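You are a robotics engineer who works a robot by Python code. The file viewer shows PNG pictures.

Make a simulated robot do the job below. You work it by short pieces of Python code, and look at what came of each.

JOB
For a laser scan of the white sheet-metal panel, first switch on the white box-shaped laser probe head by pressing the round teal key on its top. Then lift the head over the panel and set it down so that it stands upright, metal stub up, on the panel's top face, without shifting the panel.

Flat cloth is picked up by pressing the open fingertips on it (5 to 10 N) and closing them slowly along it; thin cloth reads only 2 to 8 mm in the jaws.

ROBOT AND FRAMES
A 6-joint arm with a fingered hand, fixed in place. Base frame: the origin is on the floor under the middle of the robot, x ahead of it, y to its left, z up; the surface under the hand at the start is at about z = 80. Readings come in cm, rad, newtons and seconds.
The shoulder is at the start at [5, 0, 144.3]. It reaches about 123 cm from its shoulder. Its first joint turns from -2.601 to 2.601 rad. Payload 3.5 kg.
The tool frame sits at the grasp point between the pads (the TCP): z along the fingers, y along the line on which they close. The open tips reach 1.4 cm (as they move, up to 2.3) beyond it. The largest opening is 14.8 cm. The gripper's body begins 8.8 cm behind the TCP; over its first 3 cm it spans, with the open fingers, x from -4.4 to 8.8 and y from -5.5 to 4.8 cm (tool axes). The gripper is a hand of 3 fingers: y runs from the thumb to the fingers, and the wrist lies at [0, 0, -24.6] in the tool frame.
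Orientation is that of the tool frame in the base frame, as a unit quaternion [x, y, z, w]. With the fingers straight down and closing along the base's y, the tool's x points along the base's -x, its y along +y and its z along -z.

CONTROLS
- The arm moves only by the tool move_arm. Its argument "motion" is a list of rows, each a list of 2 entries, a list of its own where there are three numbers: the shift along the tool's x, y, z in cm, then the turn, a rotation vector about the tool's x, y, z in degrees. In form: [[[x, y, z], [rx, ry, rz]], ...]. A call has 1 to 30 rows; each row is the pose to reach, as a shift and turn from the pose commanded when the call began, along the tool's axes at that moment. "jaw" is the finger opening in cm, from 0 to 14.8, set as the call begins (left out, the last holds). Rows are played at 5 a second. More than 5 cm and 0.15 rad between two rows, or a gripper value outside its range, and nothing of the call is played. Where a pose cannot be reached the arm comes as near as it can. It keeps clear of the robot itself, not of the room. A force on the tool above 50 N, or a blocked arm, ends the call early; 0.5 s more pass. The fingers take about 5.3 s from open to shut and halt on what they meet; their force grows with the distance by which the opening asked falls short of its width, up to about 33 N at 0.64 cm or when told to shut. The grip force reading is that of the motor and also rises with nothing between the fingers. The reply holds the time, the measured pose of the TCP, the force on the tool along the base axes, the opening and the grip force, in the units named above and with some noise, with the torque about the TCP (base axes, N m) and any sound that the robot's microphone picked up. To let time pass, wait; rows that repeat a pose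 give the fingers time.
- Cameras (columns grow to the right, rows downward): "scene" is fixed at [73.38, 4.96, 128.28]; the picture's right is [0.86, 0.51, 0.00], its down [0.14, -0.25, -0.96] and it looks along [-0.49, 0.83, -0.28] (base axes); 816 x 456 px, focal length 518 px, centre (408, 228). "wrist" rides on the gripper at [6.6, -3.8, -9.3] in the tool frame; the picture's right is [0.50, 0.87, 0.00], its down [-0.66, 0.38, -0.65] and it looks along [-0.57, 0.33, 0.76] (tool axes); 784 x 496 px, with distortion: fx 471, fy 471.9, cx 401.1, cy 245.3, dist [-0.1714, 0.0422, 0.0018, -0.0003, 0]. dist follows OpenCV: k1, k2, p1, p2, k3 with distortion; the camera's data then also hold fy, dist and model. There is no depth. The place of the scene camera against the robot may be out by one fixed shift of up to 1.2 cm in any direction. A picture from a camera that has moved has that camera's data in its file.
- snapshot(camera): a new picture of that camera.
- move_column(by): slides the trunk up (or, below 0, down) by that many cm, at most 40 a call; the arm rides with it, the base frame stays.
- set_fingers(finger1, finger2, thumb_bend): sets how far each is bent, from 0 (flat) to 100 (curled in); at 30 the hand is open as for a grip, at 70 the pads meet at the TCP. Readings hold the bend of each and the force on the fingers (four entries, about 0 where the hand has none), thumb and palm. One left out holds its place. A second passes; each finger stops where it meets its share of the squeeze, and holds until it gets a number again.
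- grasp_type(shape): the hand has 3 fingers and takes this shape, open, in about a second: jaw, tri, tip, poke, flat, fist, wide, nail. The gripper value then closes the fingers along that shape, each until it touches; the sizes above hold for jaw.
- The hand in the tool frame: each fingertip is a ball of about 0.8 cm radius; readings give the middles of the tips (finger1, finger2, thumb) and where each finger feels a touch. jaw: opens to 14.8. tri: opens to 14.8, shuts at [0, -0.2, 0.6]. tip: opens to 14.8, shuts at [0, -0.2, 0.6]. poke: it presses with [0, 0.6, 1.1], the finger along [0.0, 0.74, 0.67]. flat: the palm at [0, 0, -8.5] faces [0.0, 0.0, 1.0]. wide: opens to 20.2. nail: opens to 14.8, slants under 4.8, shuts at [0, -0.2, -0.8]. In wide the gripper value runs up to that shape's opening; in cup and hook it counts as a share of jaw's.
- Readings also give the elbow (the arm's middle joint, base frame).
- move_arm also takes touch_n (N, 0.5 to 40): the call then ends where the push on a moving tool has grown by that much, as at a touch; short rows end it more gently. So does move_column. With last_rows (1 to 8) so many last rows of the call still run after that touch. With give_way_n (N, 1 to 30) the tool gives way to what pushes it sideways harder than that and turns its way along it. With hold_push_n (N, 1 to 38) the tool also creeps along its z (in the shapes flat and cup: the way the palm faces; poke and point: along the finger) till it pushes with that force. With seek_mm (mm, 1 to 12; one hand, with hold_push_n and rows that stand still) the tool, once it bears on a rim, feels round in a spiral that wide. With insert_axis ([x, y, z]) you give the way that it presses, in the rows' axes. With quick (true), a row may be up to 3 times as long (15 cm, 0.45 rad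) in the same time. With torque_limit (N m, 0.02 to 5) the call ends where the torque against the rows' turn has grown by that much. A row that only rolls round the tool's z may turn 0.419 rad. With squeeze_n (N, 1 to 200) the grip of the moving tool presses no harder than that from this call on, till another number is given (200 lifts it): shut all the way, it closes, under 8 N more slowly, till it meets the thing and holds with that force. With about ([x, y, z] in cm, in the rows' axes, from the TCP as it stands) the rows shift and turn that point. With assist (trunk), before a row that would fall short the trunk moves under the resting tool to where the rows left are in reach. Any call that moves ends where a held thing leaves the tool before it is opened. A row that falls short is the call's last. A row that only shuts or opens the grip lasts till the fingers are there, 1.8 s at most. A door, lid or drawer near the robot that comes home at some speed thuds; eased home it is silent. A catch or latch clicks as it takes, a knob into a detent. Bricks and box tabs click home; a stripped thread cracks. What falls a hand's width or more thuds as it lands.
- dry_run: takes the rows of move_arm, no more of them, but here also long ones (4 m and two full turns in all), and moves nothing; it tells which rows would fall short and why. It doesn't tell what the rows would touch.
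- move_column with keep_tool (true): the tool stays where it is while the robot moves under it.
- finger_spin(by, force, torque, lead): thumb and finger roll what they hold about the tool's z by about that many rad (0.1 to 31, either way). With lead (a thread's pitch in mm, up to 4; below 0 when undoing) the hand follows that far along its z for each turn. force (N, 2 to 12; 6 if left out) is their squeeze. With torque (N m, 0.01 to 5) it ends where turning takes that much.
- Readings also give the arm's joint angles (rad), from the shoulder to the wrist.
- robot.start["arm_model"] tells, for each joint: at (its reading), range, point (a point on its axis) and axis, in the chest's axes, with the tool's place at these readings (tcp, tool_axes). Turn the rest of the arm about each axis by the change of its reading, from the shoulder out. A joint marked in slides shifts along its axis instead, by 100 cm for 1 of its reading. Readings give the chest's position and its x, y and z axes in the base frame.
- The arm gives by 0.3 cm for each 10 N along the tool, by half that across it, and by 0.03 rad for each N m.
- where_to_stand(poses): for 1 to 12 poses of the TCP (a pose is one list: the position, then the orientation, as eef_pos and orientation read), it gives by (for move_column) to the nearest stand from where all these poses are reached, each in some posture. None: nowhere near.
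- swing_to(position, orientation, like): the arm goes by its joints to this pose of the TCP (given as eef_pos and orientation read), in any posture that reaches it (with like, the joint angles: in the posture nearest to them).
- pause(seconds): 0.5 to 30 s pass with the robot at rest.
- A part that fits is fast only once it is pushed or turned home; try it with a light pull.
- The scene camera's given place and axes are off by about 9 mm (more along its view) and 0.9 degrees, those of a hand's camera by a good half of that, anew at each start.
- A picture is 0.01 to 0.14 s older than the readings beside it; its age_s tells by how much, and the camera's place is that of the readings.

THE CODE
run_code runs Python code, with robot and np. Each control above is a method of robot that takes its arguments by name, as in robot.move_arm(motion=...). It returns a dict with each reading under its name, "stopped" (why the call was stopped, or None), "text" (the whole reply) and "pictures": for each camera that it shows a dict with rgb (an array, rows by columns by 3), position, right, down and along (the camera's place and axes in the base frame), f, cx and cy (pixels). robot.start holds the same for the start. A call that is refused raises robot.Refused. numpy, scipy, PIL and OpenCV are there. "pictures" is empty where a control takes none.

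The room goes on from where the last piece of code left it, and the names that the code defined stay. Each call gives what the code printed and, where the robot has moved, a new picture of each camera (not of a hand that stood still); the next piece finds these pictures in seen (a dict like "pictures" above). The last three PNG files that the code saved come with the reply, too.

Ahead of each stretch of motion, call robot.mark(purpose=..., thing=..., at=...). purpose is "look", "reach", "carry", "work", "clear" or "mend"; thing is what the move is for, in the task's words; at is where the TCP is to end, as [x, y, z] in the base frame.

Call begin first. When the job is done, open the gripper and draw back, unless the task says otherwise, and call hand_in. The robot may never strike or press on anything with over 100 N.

Request:
begin()

```text
The code runs in /workdir/runs/start0.
time: 0.0
eef_pos: [-12.88, 72.05, 119.68]
orientation: [-0.001, 1.0, 0.0, 0.0]
contact_force: [-0.6, -0.1, 0.0]
moment: [-0.02, 0.03, 0.01]
gripper_width: 14.79
grasp_force: 0.1
shape: jaw
bend: [30.0, 30.0, 30.0]
finger forces: [0.0, 0.1, 0.0, 0.1, 0.1, 0.0]
fingertips: [[7.08, 4.12, 0.69], [-7.09, 4.14, 0.65], [-0.05, -8.24, 0.56]]
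joint angles: [-1.815, 0.0, 0.143, 0.159, 0.0, -1.571, 0.244]
elbow: [-10.51, 62.26, 144.1]
trunk travel left (down, up): [-95.8, 1.2]
chest position: [-0.07, 0.05, 144.22]
chest axes: [[1.0, -0.0002, 0.0001], [0.0002, 1.0, -0.0002], [-0.0001, 0.0002, 1.0]]
at 0 s; pictures: scene, wrist
```

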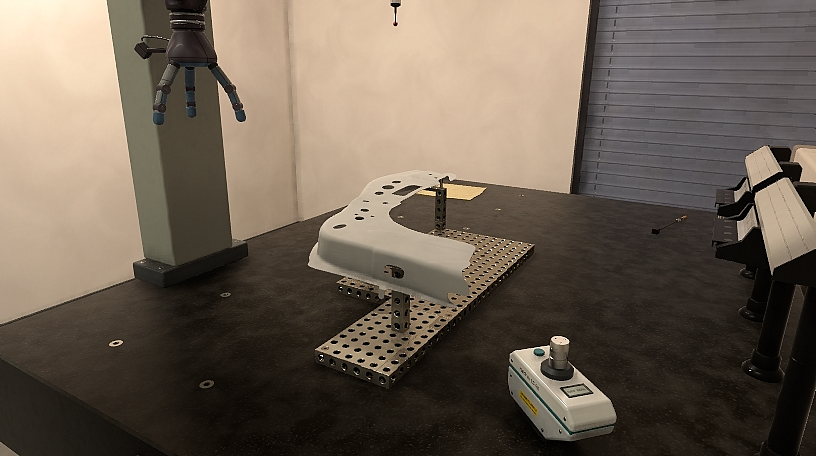

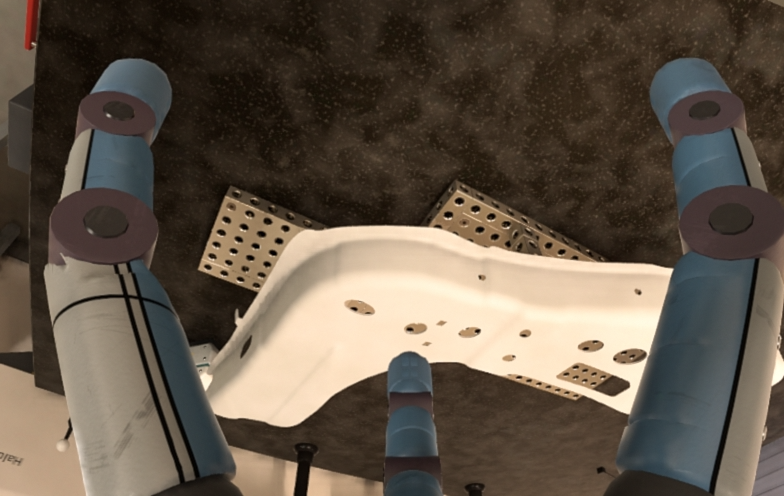

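```python
import cv2
from PIL import Image
print(robot.start.keys())
for k,v in robot.start.items():
    if k not in('pictures','text'): print(k,v)
for c,p in robot.start['pictures'].items():
    print(c,{k:(v if k!='rgb' else v.shape) for k,v in p.items()})
def crop(p,x0,y0,x1,y1,s,name):
    im=Image.fromarray(np.asarray(p['rgb']).astype(np.uint8)).crop((x0,y0,x1,y1))
    im=im.resize((int((x1-x0)*s),int((y1-y0)*s)),Image.BICUBIC); im.save(name)
S0=robot.start['pictures']['scene'];W0=robot.start['pictures']['wrist']
crop(S0,490,320,640,456,7,'a.png')
crop(S0,290,150,550,400,4,'b.png')
crop(W0,170,160,700,450,2.5,'c.png')
```

```text
dict_keys(['stopped', 'text', 'time', 'eef_pos', 'orientation', 'contact_force', 'moment', 'gripper_width', 'grasp_force', 'shape', 'bend', 'finger forces', 'fingertips', 'joint angles', 'elbow', 'trunk travel left (down, up)', 'chest position', 'chest axes', 'pictures', 'arm_model'])
stopped None
time 0.0
eef_pos [-12.88, 72.05, 119.68]
orientation [-0.001, 1.0, 0.0, 0.0]
contact_force [-0.6, -0.1, 0.0]
moment [-0.02, 0.03, 0.01]
gripper_width 14.79
grasp_force 0.1
shape jaw
bend [30.0, 30.0, 30.0]
finger forces [0.0, 0.1, 0.0, 0.1, 0.1, 0.0]
fingertips [[7.08, 4.12, 0.69], [-7.09, 4.14, 0.65], [-0.05, -8.24, 0.56]]
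joint angles [-1.815, 0.0, 0.143, 0.159, 0.0, -1.571, 0.244]
elbow [-10.51, 62.26, 144.1]
trunk travel left (down, up) [-95.8, 1.2]
chest position [-0.07, 0.05, 144.22]
chest axes [[1.0, -0.0002, 0.0001], [0.0002, 1.0, -0.0002], [-0.0001, 0.0002, 1.0]]
arm_model {'at': [-1.81444, 0.0, 0.14382, 0.1583, 0.0, -1.5708, 0.24382], 'range': [[-2.56563, 2.56563], [0.0, 0.0], [0.0, 0.27925], [0.0, 0.27925], [-2.86234, 2.86234], [-2.00713, 2.00713], [-3.00197, 3.00197]], 'point': [[5.01, -0.02, -10.99], [5.01, -0.02, 0.01], [-6.17, 44.99, 0.02], [-10.47, 62.29, 0.02], [-10.47, 62.29, 0.02], [-12.89, 71.99, 0.02], [-12.89, 71.99, -6.48]], 'axis': [[-0.0001, 0.0002, -1.0], [0.0, 0.0, 0.0], [-0.2412, 0.9705, 0.0002], [-0.2412, 0.9705, 0.0002], [-0.2412, 0.9705, 0.0002], [0.9705, 0.2412, 0.0], [0.0, 0.0001, -1.0]], 'slides': [False, False, True, True, False, False, False], 'tcp': [-12.89, 72.0, -24.55], 'tool_axes': [[-1.0, 0.0002, 0.0], [0.0002, 1.0, 0.0001], [0.0, 0.0001, -1.0]]}
scene {'position': array([ 73.38,   4.96, 128.28]), 'right': array([0.8614, 0.508 , 0.    ]), 'down': array([ 0.1446, -0.2451, -0.9586]), 'along': array([-0.487 ,  0.8257, -0.2846]), 'f': 517.7, 'cx': 408.0, 'cy': 228.0, 'age_s': 0.107, 'rgb': (456, 816, 3)}
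wrist {'position': array([-19.56,  68.39, 129.01]), 'right': array([-0.5011,  0.8654,  0.001 ]), 'down': array([0.6547, 0.3783, 0.6543]), 'along': array([ 0.566 ,  0.3286, -0.7561]), 'f': 471.0, 'cx': 401.1, 'cy': 245.3, 'fy': 471.9, 'dist': array([-0.1714,  0.0422,  0.0018, -0.0003,  0.    ]), 'model': 'radial', 'age_s': 0.033, 'rgb': (496, 784, 3)}
at 0 s; pictures: a.png, b.png, c.png
```

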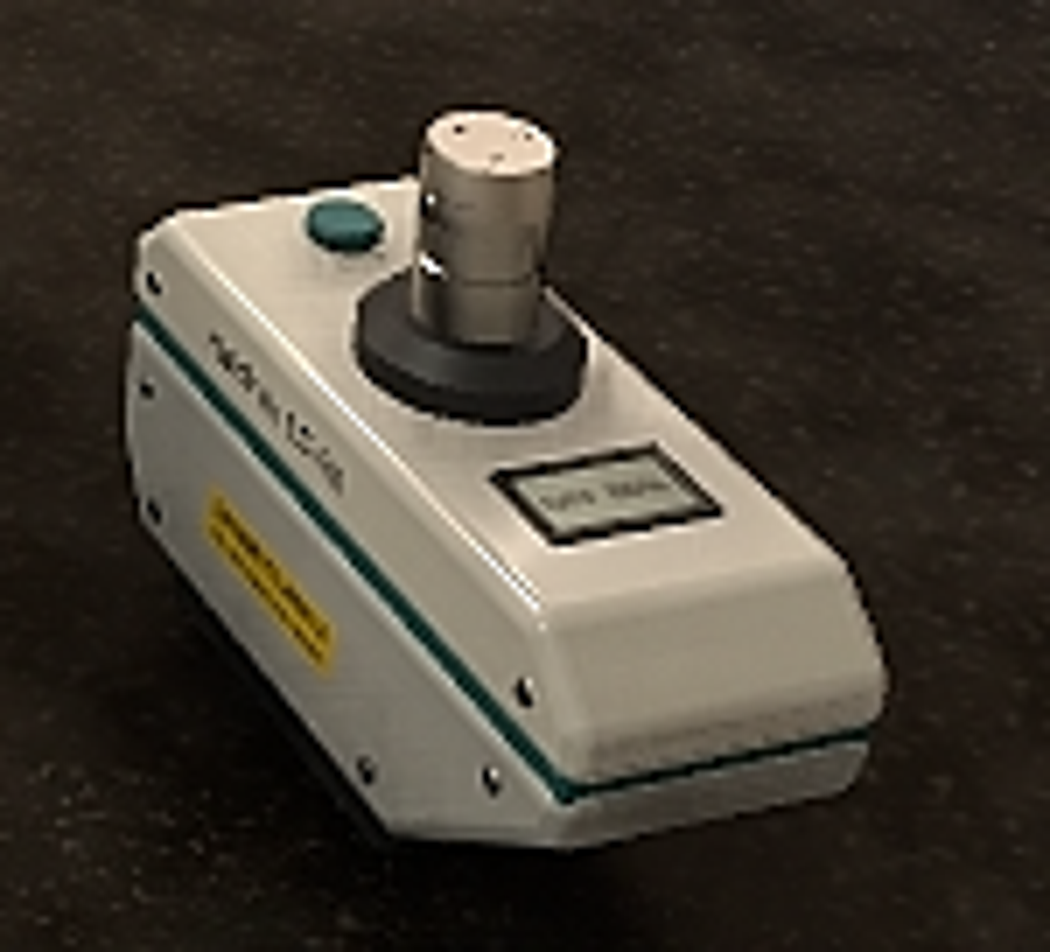

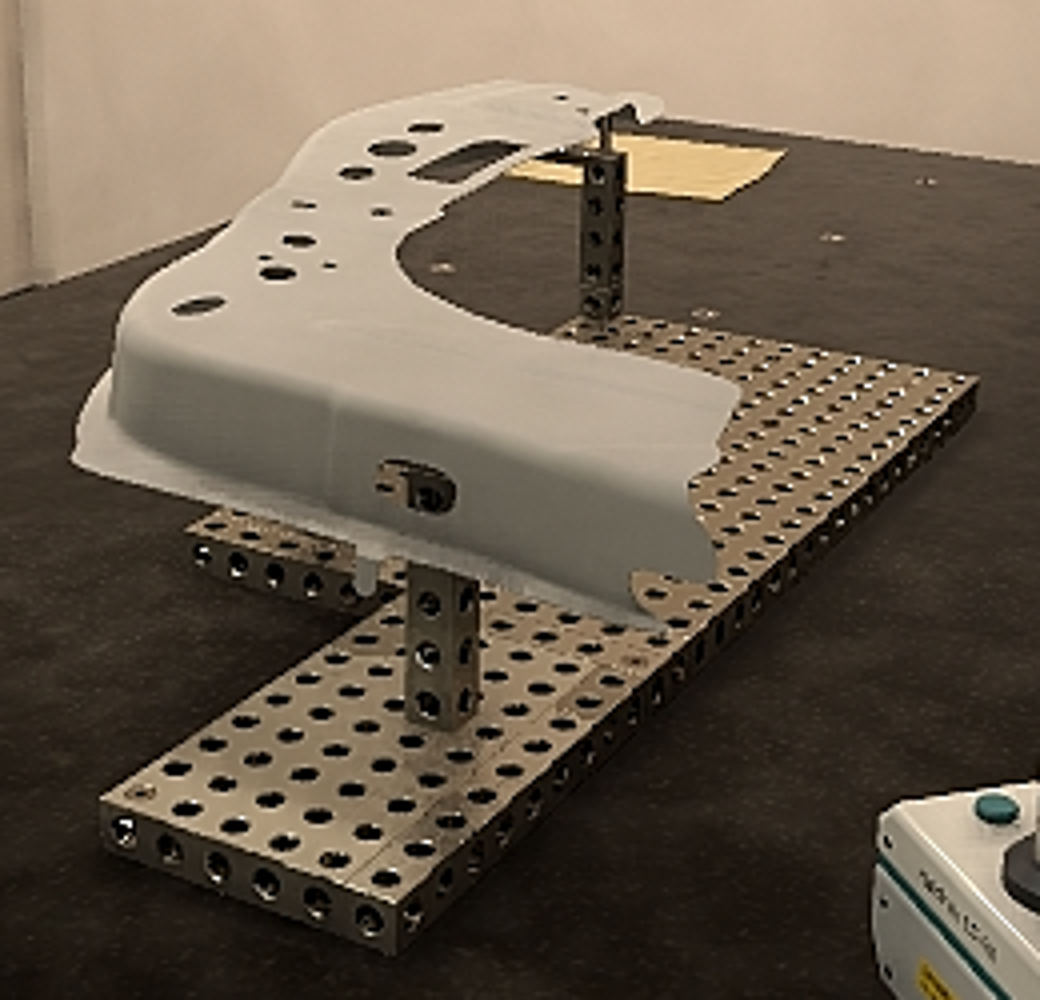

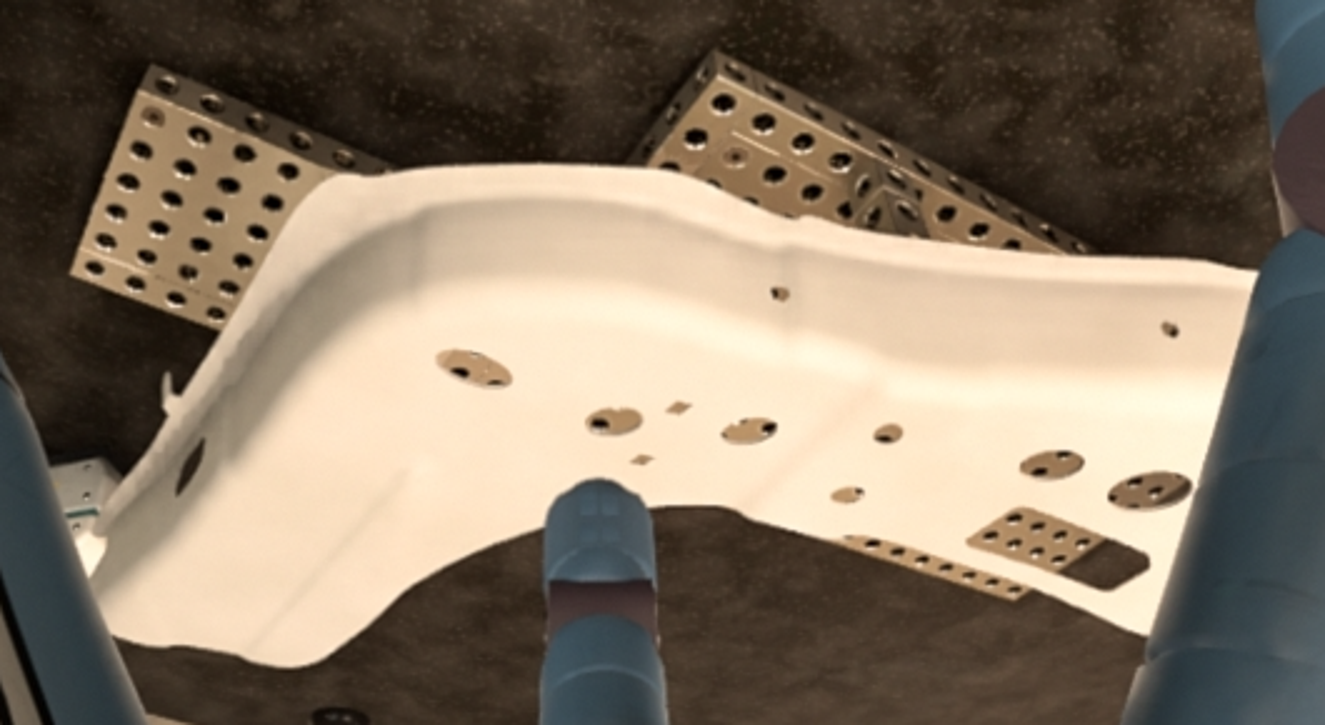

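```python
from scipy.spatial.transform import Rotation as R
def ray(p,u,v):
    if 'dist' in p:
        K=np.array([[p['f'],0,p['cx']],[0,p['fy'],p['cy']],[0,0,1]])
        x,y=cv2.undistortPointsIter(np.array([[[u,v]]],float),K,np.array(p['dist']),None,None,(3,100,1e-9))[0,0]
    else: x,y=(u-p['cx'])/p['f'],(v-p['cy'])/p['f']
    d=x*np.array(p['right'])+y*np.array(p['down'])+np.array(p['along'])
    return np.array(p['position'],float),d/np.linalg.norm(d)
def proj(p,P):
    P=np.atleast_2d(P)-p['position']
    c=np.stack([P@p['right'],P@p['down'],P@p['along']],1)
    if 'dist' in p:
        K=np.array([[p['f'],0,p['cx']],[0,p['fy'],p['cy']],[0,0,1]])
        return cv2.projectPoints(c,np.zeros(3),np.zeros(3),K,np.array(p['dist']))[0][:,0]
    return np.stack([c[:,0]/c[:,2]*p['f']+p['cx'],c[:,1]/c[:,2]*p['f']+p['cy']],1)
def tri(rs):
    A=np.zeros((3,3));b=np.zeros(3)
    for o,d in rs:
        M=np.eye(3)-np.outer(d,d);A+=M;b+=M@o
    X=np.linalg.solve(A,b)
    return X,[round(float(np.linalg.norm(np.cross(X-o,d))),2) for o,d in rs]
def onz(p,u,v,z):
    o,d=ray(p,u,v);return o+d*(z-o[2])/d[2]
np.set_printoptions(precision=2,suppress=True)
sb=lambda x,y:(290+x/4-.5,150+y/4-.5); wc=lambda x,y:(170+x/2.5-.5,160+y/2.5-.5); sa=lambda x,y:(490+x/7-.5,320+y/7-.5)
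F={'H1':((199,306),(474,368)),'H2':((277,272),(613,421)),'H3':((299,240),(749,430)),'sq1':((265,257),(679,408)),'sq2':((329,265),(642,460)),'H4':((304,205),(888,433)),'H5':((381,212),(848,494)),'H6':((356,173),(1052,464)),'H7':((392,148),(1149,490)),'pc1':((100,800),(143,90)),'pc2':((398,905),(70,273)),'pc3':((186,530),(718,76)),'sidehole':((417,487),(191,467)),'tab':((366,595),(167,372)),'end':((738,385),(300,665))}
for k,(a,b) in F.items():
    print(k,*tri([ray(S0,*sb(*a)),ray(W0,*wc(*b))]))
print('post1 base',onz(S0,*sb(447,730),82.5),'post2',onz(S0,*sb(607,325),82.5))
print('head bottom',onz(S0,*sa(385,845),80),onz(S0,*sa(180,600),80))
for z in (86,87,88,89):
    print(z,[onz(S0,*sa(*q),z) for q in [(345,225),(175,215),(545,610),(835,555),(470,360)]])
```

```text
H1 [11.8  82.11 99.31] [0.46, 0.46]
H2 [11.91 88.41 99.43] [0.61, 0.61]
H3 [ 9.65 93.5  99.6 ] [0.73, 0.73]
sq1 [ 9.84 90.2  99.53] [0.62, 0.62]
sq2 [13.53 90.8  99.43] [0.64, 0.64]
H4 [  6.65  98.23 100.12] [0.8, 0.8]
H5 [10.93 99.68 99.91] [0.82, 0.82]
H6 [  4.93 106.1  100.15] [0.9, 0.9]
H7 [  4.05 111.43 100.48] [1.03, 1.03]
pc1 [18.76 65.92 82.54] [0.19, 0.19]
pc2 [33.88 65.9  82.09] [0.04, 0.04]
pc3 [ 4.22 89.88 83.26] [0.27, 0.27]
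sidehole [28.88 75.13 95.59] [0.36, 0.36]
tab [27.9  72.56 91.38] [0.31, 0.31]
end [39.22 85.12 98.77] [0.66, 0.66]
post1 base [28.37 78.82 82.5 ] post2 [  5.28 140.4   82.5 ]
head bottom [59.09 66.18 80.  ] [52.96 71.7  80.  ]
86 [array([54.04, 78.69, 86.  ]), array([50.57, 77.15, 86.  ]), array([61.57, 66.62, 86.  ]), array([65.98, 71.24, 86.  ]), array([58.  , 74.54, 86.  ])]
87 [array([54.5 , 76.94, 87.  ]), array([51.11, 75.44, 87.  ]), array([61.85, 65.16, 87.  ]), array([66.15, 69.67, 87.  ]), array([58.37, 72.89, 87.  ])]
88 [array([54.96, 75.2 , 88.  ]), array([51.65, 73.74, 88.  ]), array([62.13, 63.71, 88.  ]), array([66.33, 68.1 , 88.  ]), array([58.73, 71.25, 88.  ])]
89 [array([55.42, 73.45, 89.  ]), array([52.19, 72.03, 89.  ]), array([62.4 , 62.25, 89.  ]), array([66.5 , 66.54, 89.  ]), array([59.09, 69.6 , 89.  ])]
at 0 s; pictures: none, as the robot has not moved
```

```python
for q in [(135,277),(165,288),(248,257),(0,325),(0,357),(138,456),(300,221),(575,194),(762,378),(752,315),(748,275)]:
    print(q,onz(S0,*q,80))
o,d=ray(S0,395.5,24)
for y in (40,60,70,80,90,100,110,120,130): print(o+d*(y-o[1])/d[1])
Rt=R.from_quat(robot.start['orientation']).as_matrix()
tips=np.array(robot.start['fingertips'])@Rt.T+robot.start['eef_pos']
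print(tips,proj(S0,tips),proj(W0,tips))
print('post3',onz(W0,*wc(880,160),82.5),onz(W0,*wc(885,190),82.5))
print(robot.dry_run(motion=[[[-30,0,0],[0,0,0]],[[-68,2,10],[0,0,0]],[[-68,2,32],[0,0,0]]])['text'])
ims=[np.asarray(robot.snapshot(camera='scene')['pictures']['scene']['rgb']).astype(float) for i in range(6)]
S0m=dict(S0);S0m['rgb']=np.mean(ims,0)
crop(S0m,110,0,270,140,6,'a.png')
crop(S0m,360,0,430,50,12,'b.png')
g=dict(S0m);g['rgb']=255*(S0m['rgb']/255)**0.55
crop(g,0,0,816,456,2,'c.png')
```

```text
(135, 277) [-45.93  73.73  80.  ]
(165, 288) [-33.33  73.15  80.  ]
(248, 257) [-32.96  98.43  80.  ]
(0, 325) [-45.06  44.42  80.  ]
(0, 357) [-30.83  38.56  80.  ]
(138, 456) [13.77 35.89 80.  ]
(300, 221) [-45.46 133.47  80.  ]
(575, 194) [ 25.76 224.02  80.  ]
(762, 378) [85.74 99.58 80.  ]
(752, 315) [ 85.26 126.51  80.  ]
(748, 275) [ 85.31 152.68  80.  ]
[ 51.63  40.   131.87]
[ 39.22  60.   133.91]
[ 33.01  70.   134.94]
[ 26.81  80.   135.96]
[ 20.6   90.   136.98]
[ 14.4  100.   138.01]
[  8.19 110.   139.03]
[  1.98 120.   140.05]
[ -4.22 130.   141.08]
[[-19.97  76.16 118.99]
 [ -5.8   76.2  119.03]
 [-12.81  63.81 119.12]] [[193.72 121.24]
 [242.3  124.25]
 [161.58 127.39]] [[699.    78.09]
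 [397.36 386.61]
 [ 83.25  81.98]]
post3 [  4.43 100.01  82.5 ] [  5.84 101.52  82.5 ]
would fall short: row 2, 3 (row 2: the arm can't take that pose from this posture; short by 39.5 cm and 0.0 rad; no clear posture reaches the last pose from here; with assist the robot looks for a place from which the rows are in reach)
fingertips at the last pose, as now bent (base frame): [[48.0, 78.1, 87.1], [62.2, 78.1, 87.1], [55.1, 65.8, 87.1]]
at 0 s; pictures: scene, wrist, a.png, b.png, c.png
```

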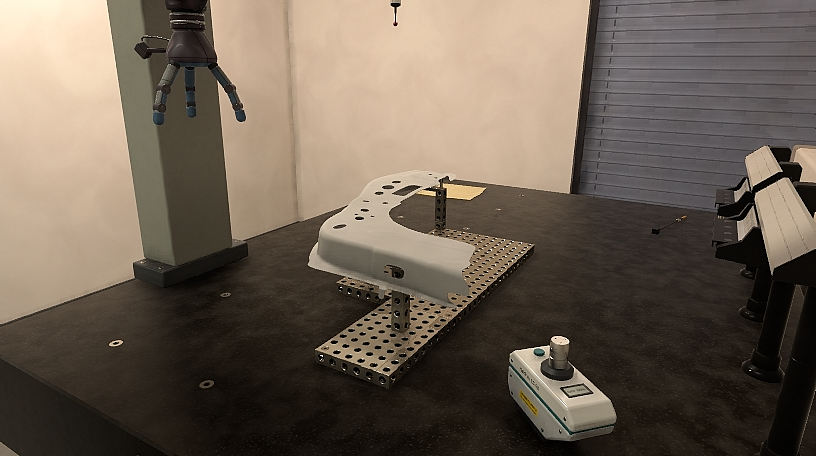

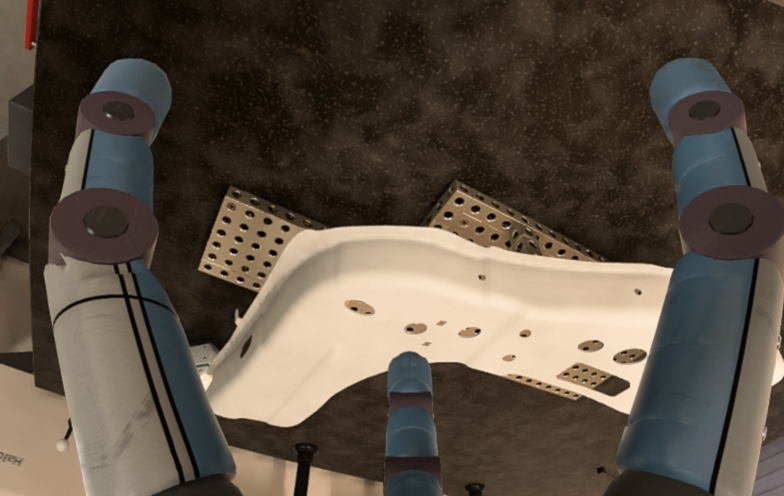

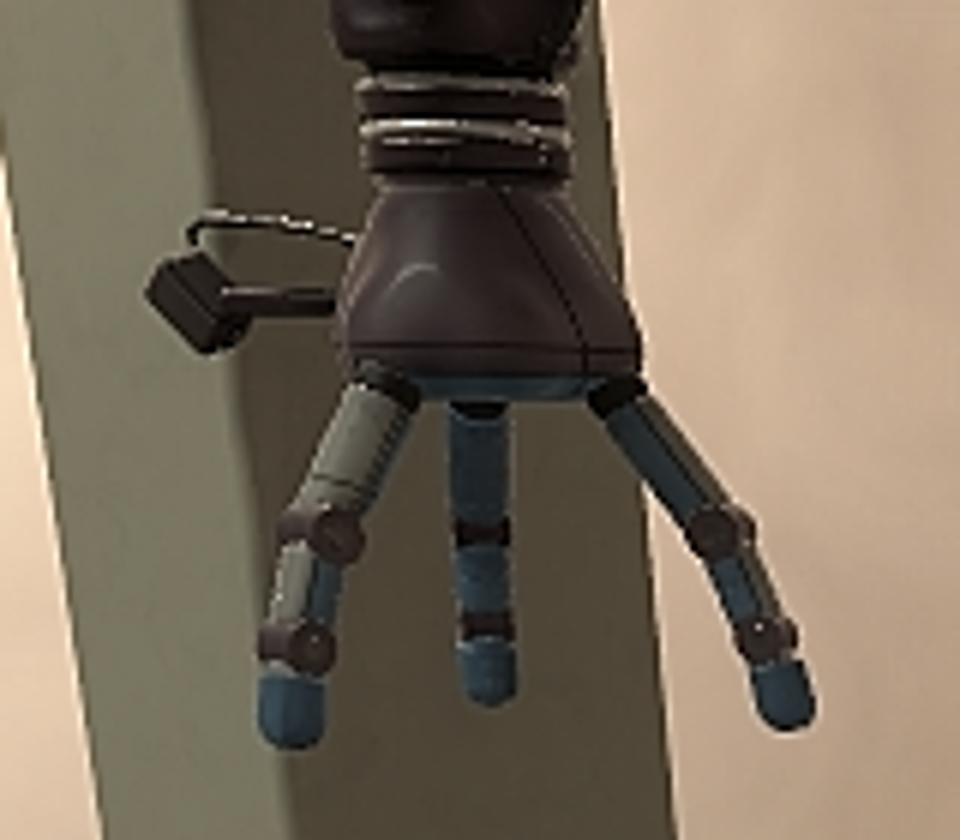

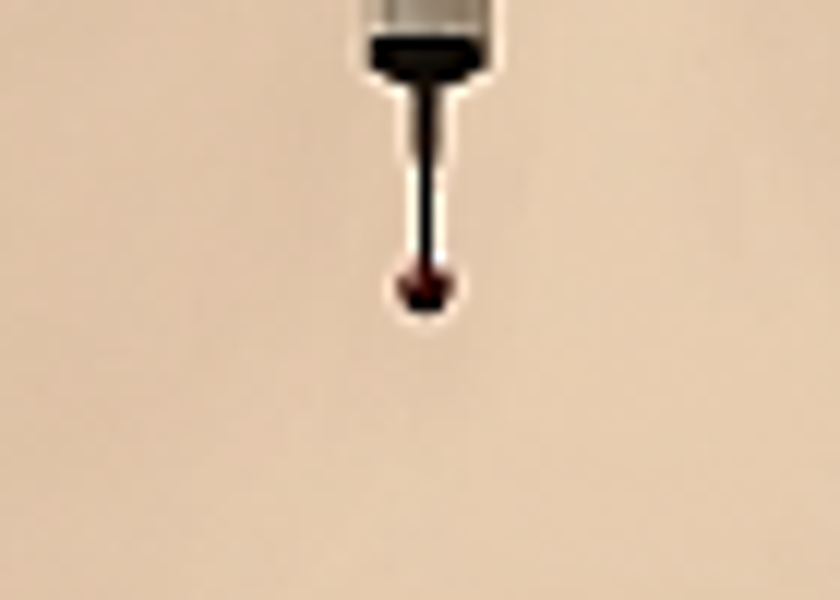

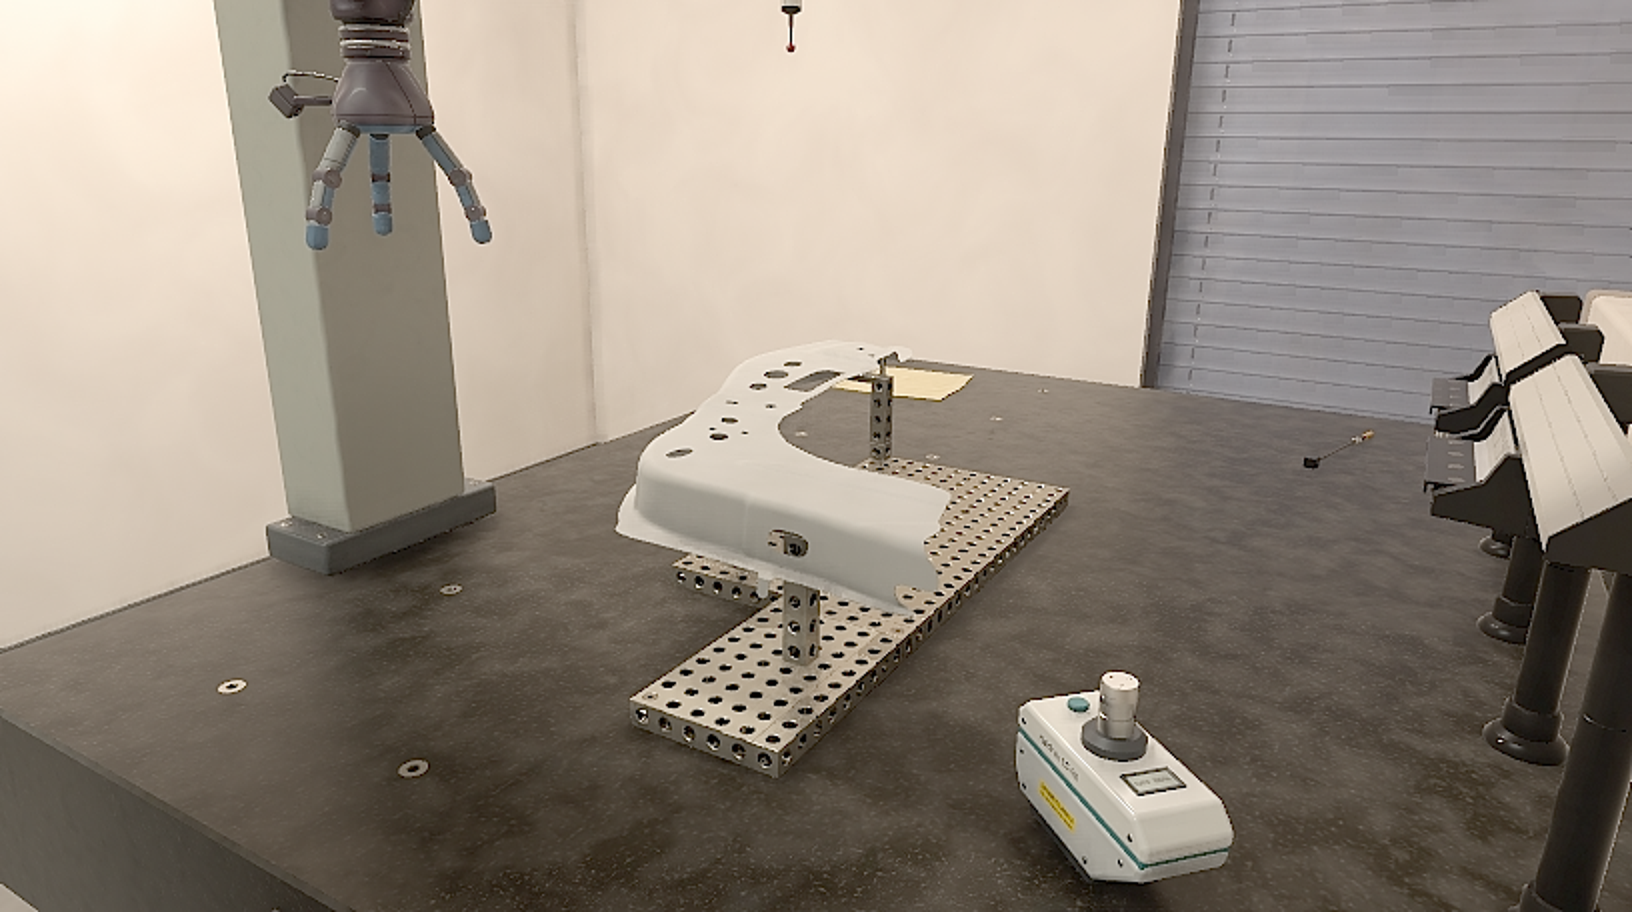

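```python
rs=[robot.snapshot(camera='wrist') for i in range(6)]
print(rs[0].keys())
W0m=dict(W0);W0m['rgb']=np.mean([np.asarray(r['pictures']['wrist']['rgb']).astype(float) for r in rs],0)
for r in rs: print(r['pictures']['wrist']['position'],r['pictures']['wrist']['along']*100,r.get('eef_pos'),r.get('fingertips'))
ims=[]
for (x,y) in [(70,45),(345,330),(635,45)]:
    crop(W0m,x,y,x+120,y+120,4,'t.png');ims.append(np.array(Image.open('t.png')))
import os;os.remove('t.png')
Image.fromarray(np.hstack(ims)).save('a.png')
for dz in (1,2,3,4,5,6,8,-1):
    print(dz,robot.dry_run(motion=[[[0,0,dz],[0,0,0]]])['text'][:230])
```

```text
dict_keys(['stopped', 'text', 'taken', 'pictures'])
[-19.56  68.39 129.01] [ 56.6   32.86 -75.61] None None
[-19.56  68.39 129.01] [ 56.6   32.86 -75.61] None None
[-19.56  68.39 129.01] [ 56.6   32.86 -75.61] None None
[-19.56  68.39 129.01] [ 56.6   32.86 -75.61] None None
[-19.56  68.39 129.01] [ 56.6   32.86 -75.61] None None
[-19.56  68.39 129.01] [ 56.6   32.86 -75.61] None None
1 would fall short: row 1 (row 1: the arm can't take that pose from this posture; short by 1.0 cm and 0.0 rad; no clear posture reaches the last pose from here; with assist the robot looks for a place from which the rows are in reac
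2 would fall short: row 1 (row 1: the arm can't take that pose from this posture; short by 2.0 cm and 0.0 rad; no clear posture reaches the last pose from here; with assist the robot looks for a place from which the rows are in reac
3 would fall short: row 1 (row 1: the arm can't take that pose from this posture; short by 3.0 cm and 0.0 rad; no clear posture reaches the last pose from here; with assist the robot looks for a place from which the rows are in reac
4 would fall short: row 1 (row 1: the arm can't take that pose from this posture; short by 3.9 cm and 0.0 rad; no clear posture reaches the last pose from here; with assist the robot looks for a place from which the rows are in reac
5 would fall short: row 1 (row 1: the arm can't take that pose from this posture; short by 4.9 cm and 0.0 rad; the last pose is in reach with the trunk moved by -5.0 cm; with assist the robot looks for a place from which the rows ar
6 would fall short: row 1 (row 1: the arm can't take that pose from this posture; short by 6.0 cm and 0.0 rad; no clear posture reaches the last pose from here; with assist the robot looks for a place from which the rows are in reac
8 would fall short: row 1 (row 1: the arm can't take that pose from this posture; short by 7.9 cm and 0.0 rad; no clear posture reaches the last pose from here; with assist the robot looks for a place from which the rows are in reac
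-1 would fall short: row 1 (row 1: the arm can't take that pose from this posture; short by 1.0 cm and 0.0 rad; no clear posture reaches the last pose from here; with assist the robot looks for a place from which the rows are in reac
at 0 s; pictures: scene, wrist, a.png
```

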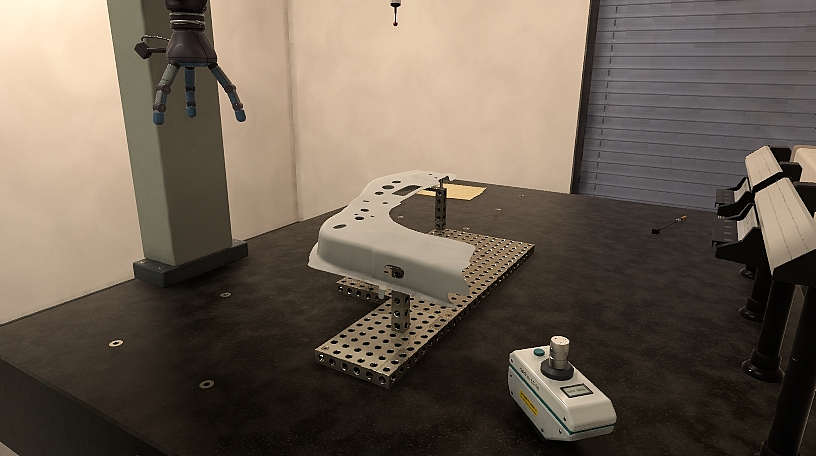

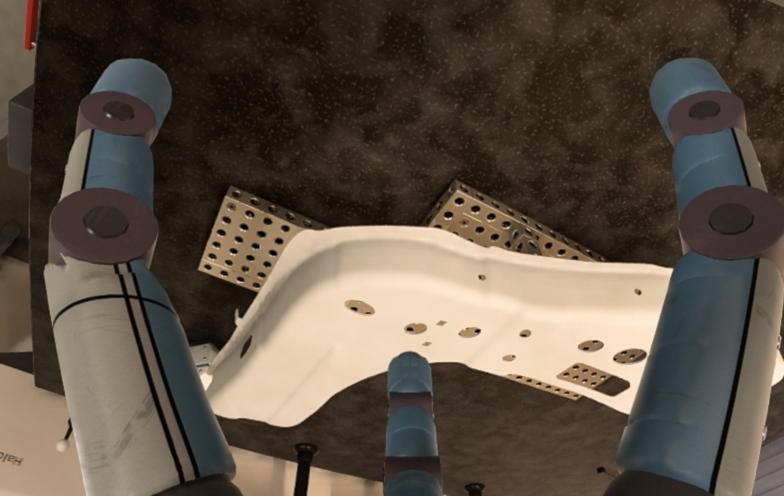

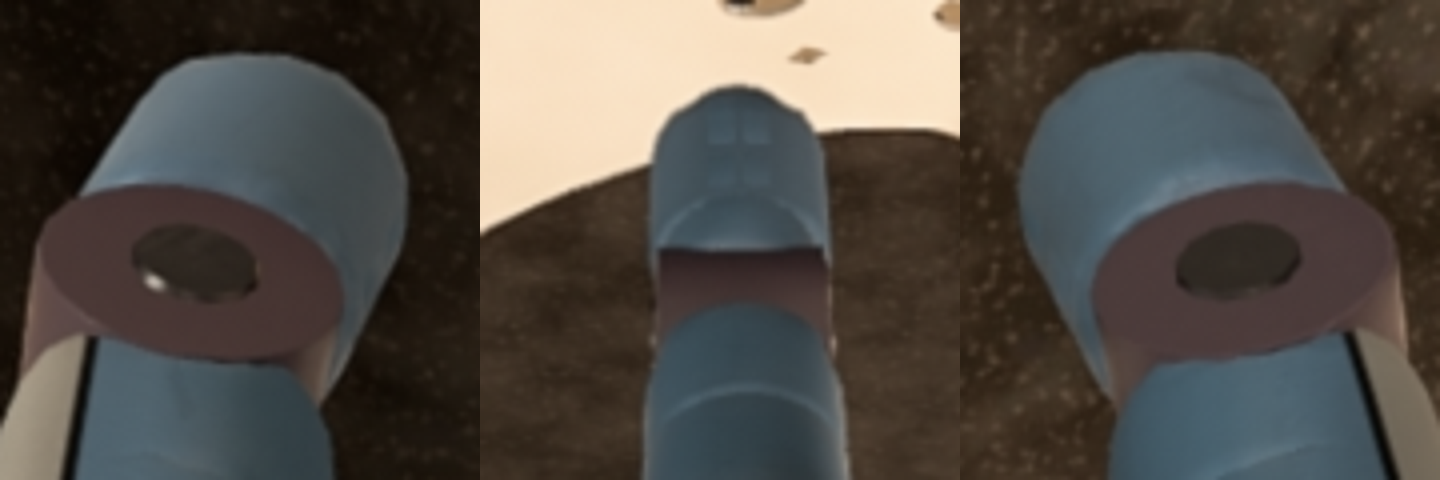

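```python
from scipy.spatial.transform import Slerp
Rd=R.from_quat([0,1,0,0])
def ori(yaw,tilt=0,az=0):
    a=np.radians(az)
    return R.from_rotvec(np.radians(tilt)*np.array([np.sin(a),-np.cos(a),0]))*R.from_euler('z',yaw,degrees=True)*Rd
cmd={'p':np.array([-12.89,72.02,119.68]),'R':Rd}
L=24.57
def wrist_of(p,Rr): return p-Rr.apply([0,0,L])
def rows_for(poses):
    Ri=cmd['R'].inv()
    return [[Ri.apply(p-cmd['p']).round(3).tolist(),np.degrees((Ri*Rr).as_rotvec()).round(3).tolist()] for p,Rr in poses]
def path(ctrl,R1,n):
    # wrist follows a Bezier curve at constant height
    w0=wrist_of(cmd['p'],cmd['R']);P=[w0[:2]]+[np.array(c,float) for c in ctrl]
    sl=Slerp([0,1],R.concatenate([cmd['R'],R1]));out=[]
    for i in range(1,n+1):
        s=0.5-0.5*np.cos(np.pi*i/n);Q=P
        while len(Q)>1: Q=[a+(b-a)*s for a,b in zip(Q[:-1],Q[1:])]
        Rr=sl(min(s,1.0));out.append((np.array([*Q[0],w0[2]])+Rr.apply([0,0,L]),Rr))
    return out
log=[]
def show(r):
    log.append(r)
    print({k:r[k] for k in ('stopped','time','eef_pos','orientation','contact_force','moment','gripper_width','grasp_force','finger forces','fingertips') if k in r})
def play(poses,**kw):
    r=robot.move_arm(motion=rows_for(poses),**kw)
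    cmd['p'],cmd['R']=poses[-1];show(r);return r
def col(by,**kw):
    r=robot.move_column(by=float(by),**kw)
    cmd['p']=cmd['p'].copy();cmd['p'][2]=r['eef_pos'][2];log.append(r);print(r['text']);return r
ps=path([(-6,62)],ori(0,46,30),10)
d=robot.dry_run(motion=rows_for(ps))['text'];print(d,ps[-1][0])
if 'would fall short' not in d:
    robot.mark(purpose='look',thing='stylus hanging over the panel, on the way to the probe head',at=ps[-1][0].round(1).tolist())
    r1=play(ps)
```

```text
would fall short: row 7, 8, 9, 10 (row 7: the arm would meet the robot's body; short by 1.8 cm and 0.07 rad; another posture of the arm reaches the last pose; with assist the robot looks for a place from which the rows are in reach)
fingertips at the last pose, as now bent (base frame): [[3.7, 75.8, 123.8], [14.6, 73.9, 132.7], [10.8, 63.5, 123.8]] [  9.31  70.84 127.18]
at 0 s; pictures: scene, wrist
```

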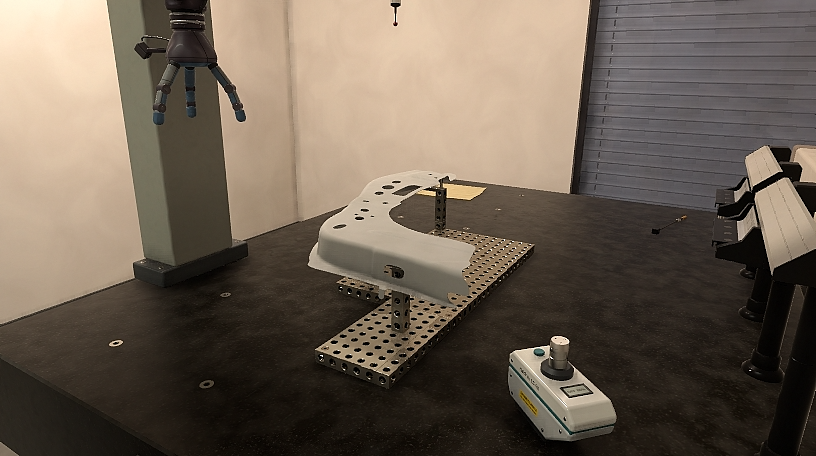

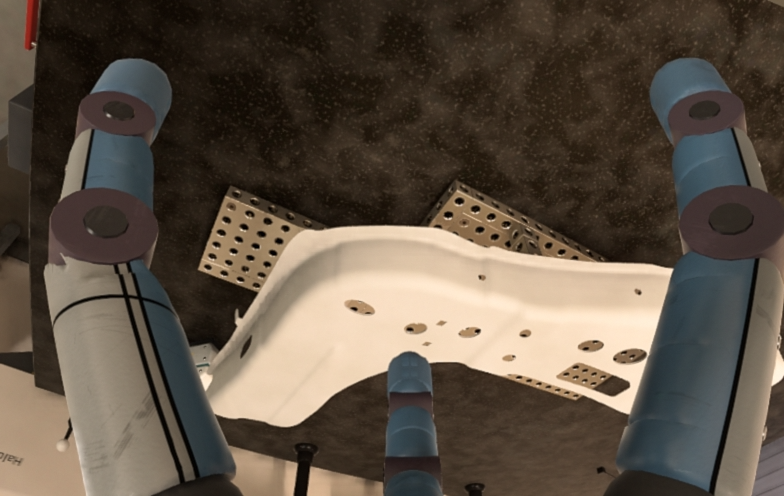

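```python
def ok(ps):
    d=robot.dry_run(motion=rows_for(ps))['text']
    return 'ok' if 'would fall short' not in d else d[:130]
for w,o_ in [((-6,62),ori(0)),((-6,68),ori(0,46,30)),((-6,66),ori(0,46,30)),((5,60),ori(0)),((5,55),ori(0)),((20,60),ori(0)),((20,55),ori(0)),((35,57),ori(-20)),((55,75),ori(-44)),((58,71),ori(-44)),((27,82),ori(0))]:
    print(w,ok(path([w],o_,14)))
```

```text
(-6, 62) would fall short: row 10, 11, 12, 13, 14 (row 10: the arm would meet the robot's body; short by 1.3 cm and 0.0 rad; another postur
(-6, 68) ok
(-6, 66) ok
(5, 60) ok
(5, 55) ok
(20, 60) ok
(20, 55) ok
(35, 57) ok
(55, 75) ok
(58, 71) ok
(27, 82) ok
at 0 s; pictures: scene, wrist
```

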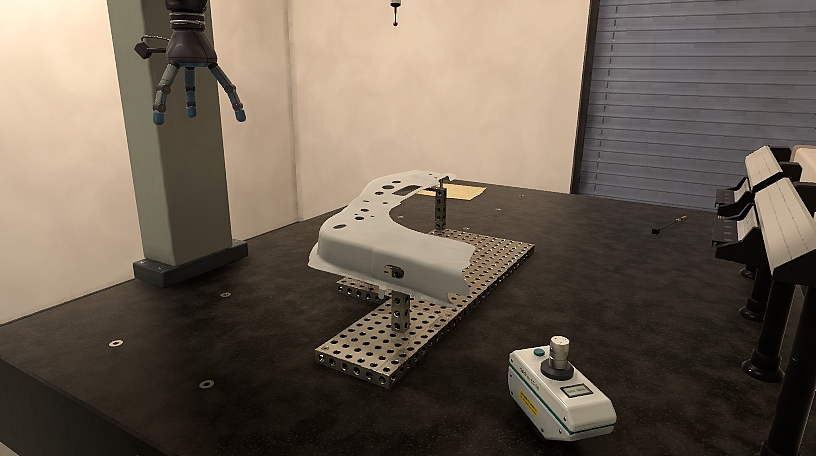

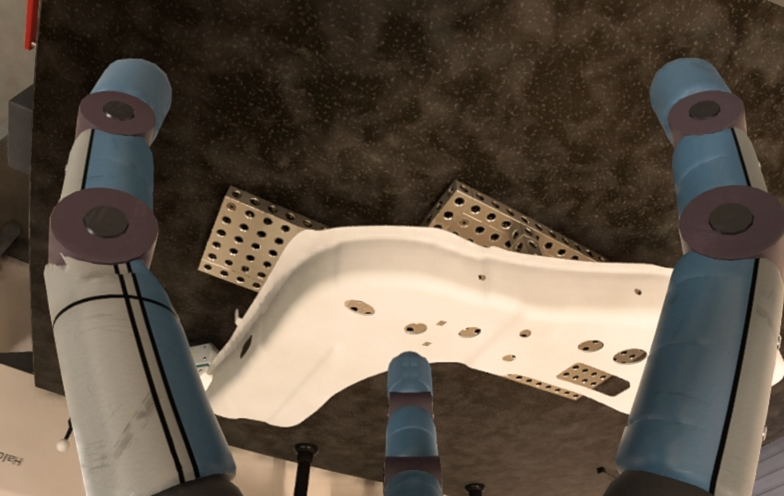

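```python
ps=path([(-7,69)],ori(-4,45,27),9)
d=ok(ps);print(d)
if d=='ok':
    robot.mark(purpose='look',thing='stylus hanging over the panel, on the way to the probe head',at=ps[-1][0].round(1).tolist())
    r1=play(ps)
def snap(c,n=4):
    rs=[robot.snapshot(camera=c)['pictures'][c] for i in range(n)]
    p=dict(rs[-1]);p['rgb']=np.mean([np.asarray(r['rgb']).astype(float) for r in rs],0);return p
```

```text
ok
{'stopped': None, 'time': 2.4, 'eef_pos': [8.5, 76.84, 126.91], 'orientation': [0.032, 0.924, 0.186, 0.333], 'contact_force': [0.0, 0.6, 0.2], 'moment': [-0.01, 0.0, 0.02], 'gripper_width': 14.79, 'grasp_force': 0.1, 'finger forces': [0.0, 0.1, 0.0, 0.0, 0.0, 0.0], 'fingertips': [[7.08, 4.12, 0.69], [-7.09, 4.14, 0.65], [-0.05, -8.24, 0.56]]}
at 2 s; pictures: scene, wrist
```

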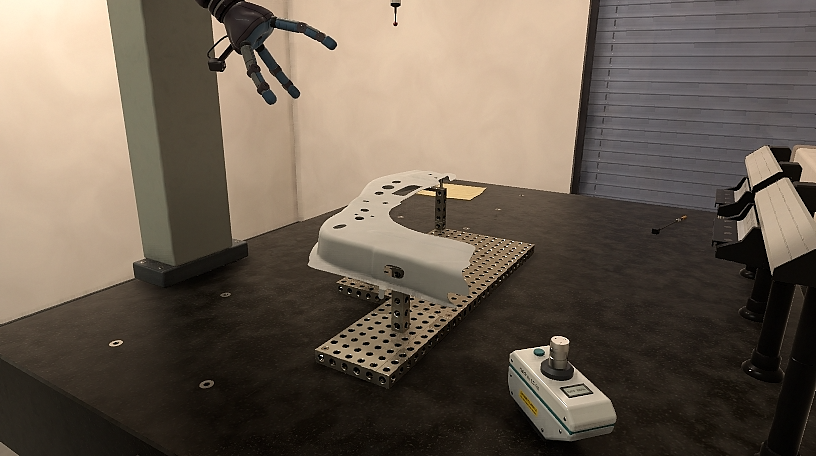

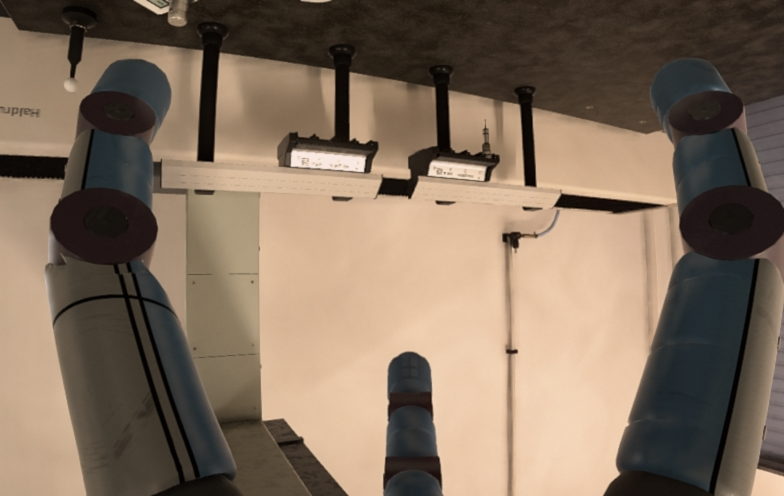

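```python
W1=snap('wrist');S1=snap('scene')
o,d=ray(S0,395.5+2.5,24+8.5)
im=np.ascontiguousarray((255*(W1['rgb']/255)**0.7).astype(np.uint8));im=cv2.resize(im,None,fx=2,fy=2,interpolation=cv2.INTER_CUBIC)
for y in range(45,110,5):
    P=o+d*(y-o[1])/d[1];u=proj(W1,P)[0];print(P,u)
    cv2.circle(im,(int(u[0]*2),int(u[1]*2)),4,(255,0,0),-1);cv2.putText(im,str(y),(int(u[0]*2),int(u[1]*2)-8),0,0.6,(255,0,0),2)
    u2=proj(W1,P+[0,0,8])[0];cv2.line(im,(int(u[0]*2),int(u[1]*2)),(int(u2[0]*2),int(u2[1]*2)),(255,0,0),1)
Image.fromarray(im).save('a.png')
crop(S1,190,0,350,120,6,'b.png')
crop(W1,110,0,350,60,6,'c.png')
```

```text
[ 48.78  45.   131.69] [-138.78  325.37]
[ 45.7   50.   132.12] [-83.96 330.92]
[ 42.63  55.   132.54] [-31.11 337.92]
[ 39.56  60.   132.97] [ 24.05 346.18]
[ 36.49  65.   133.4 ] [ 84.84 355.38]
[ 33.41  70.   133.82] [153.39 365.11]
[ 30.34  75.   134.25] [230.55 374.87]
[ 27.27  80.   134.67] [315.71 384.09]
[ 24.19  85.   135.1 ] [406.92 392.18]
[ 21.12  90.   135.53] [501.04 398.62]
[ 18.05  95.   135.95] [594.29 403.06]
[ 14.98 100.   136.38] [683.22 405.55]
[ 11.9 105.  136.8] [766.34 406.78]
at 2 s; pictures: a.png, b.png, c.png
```

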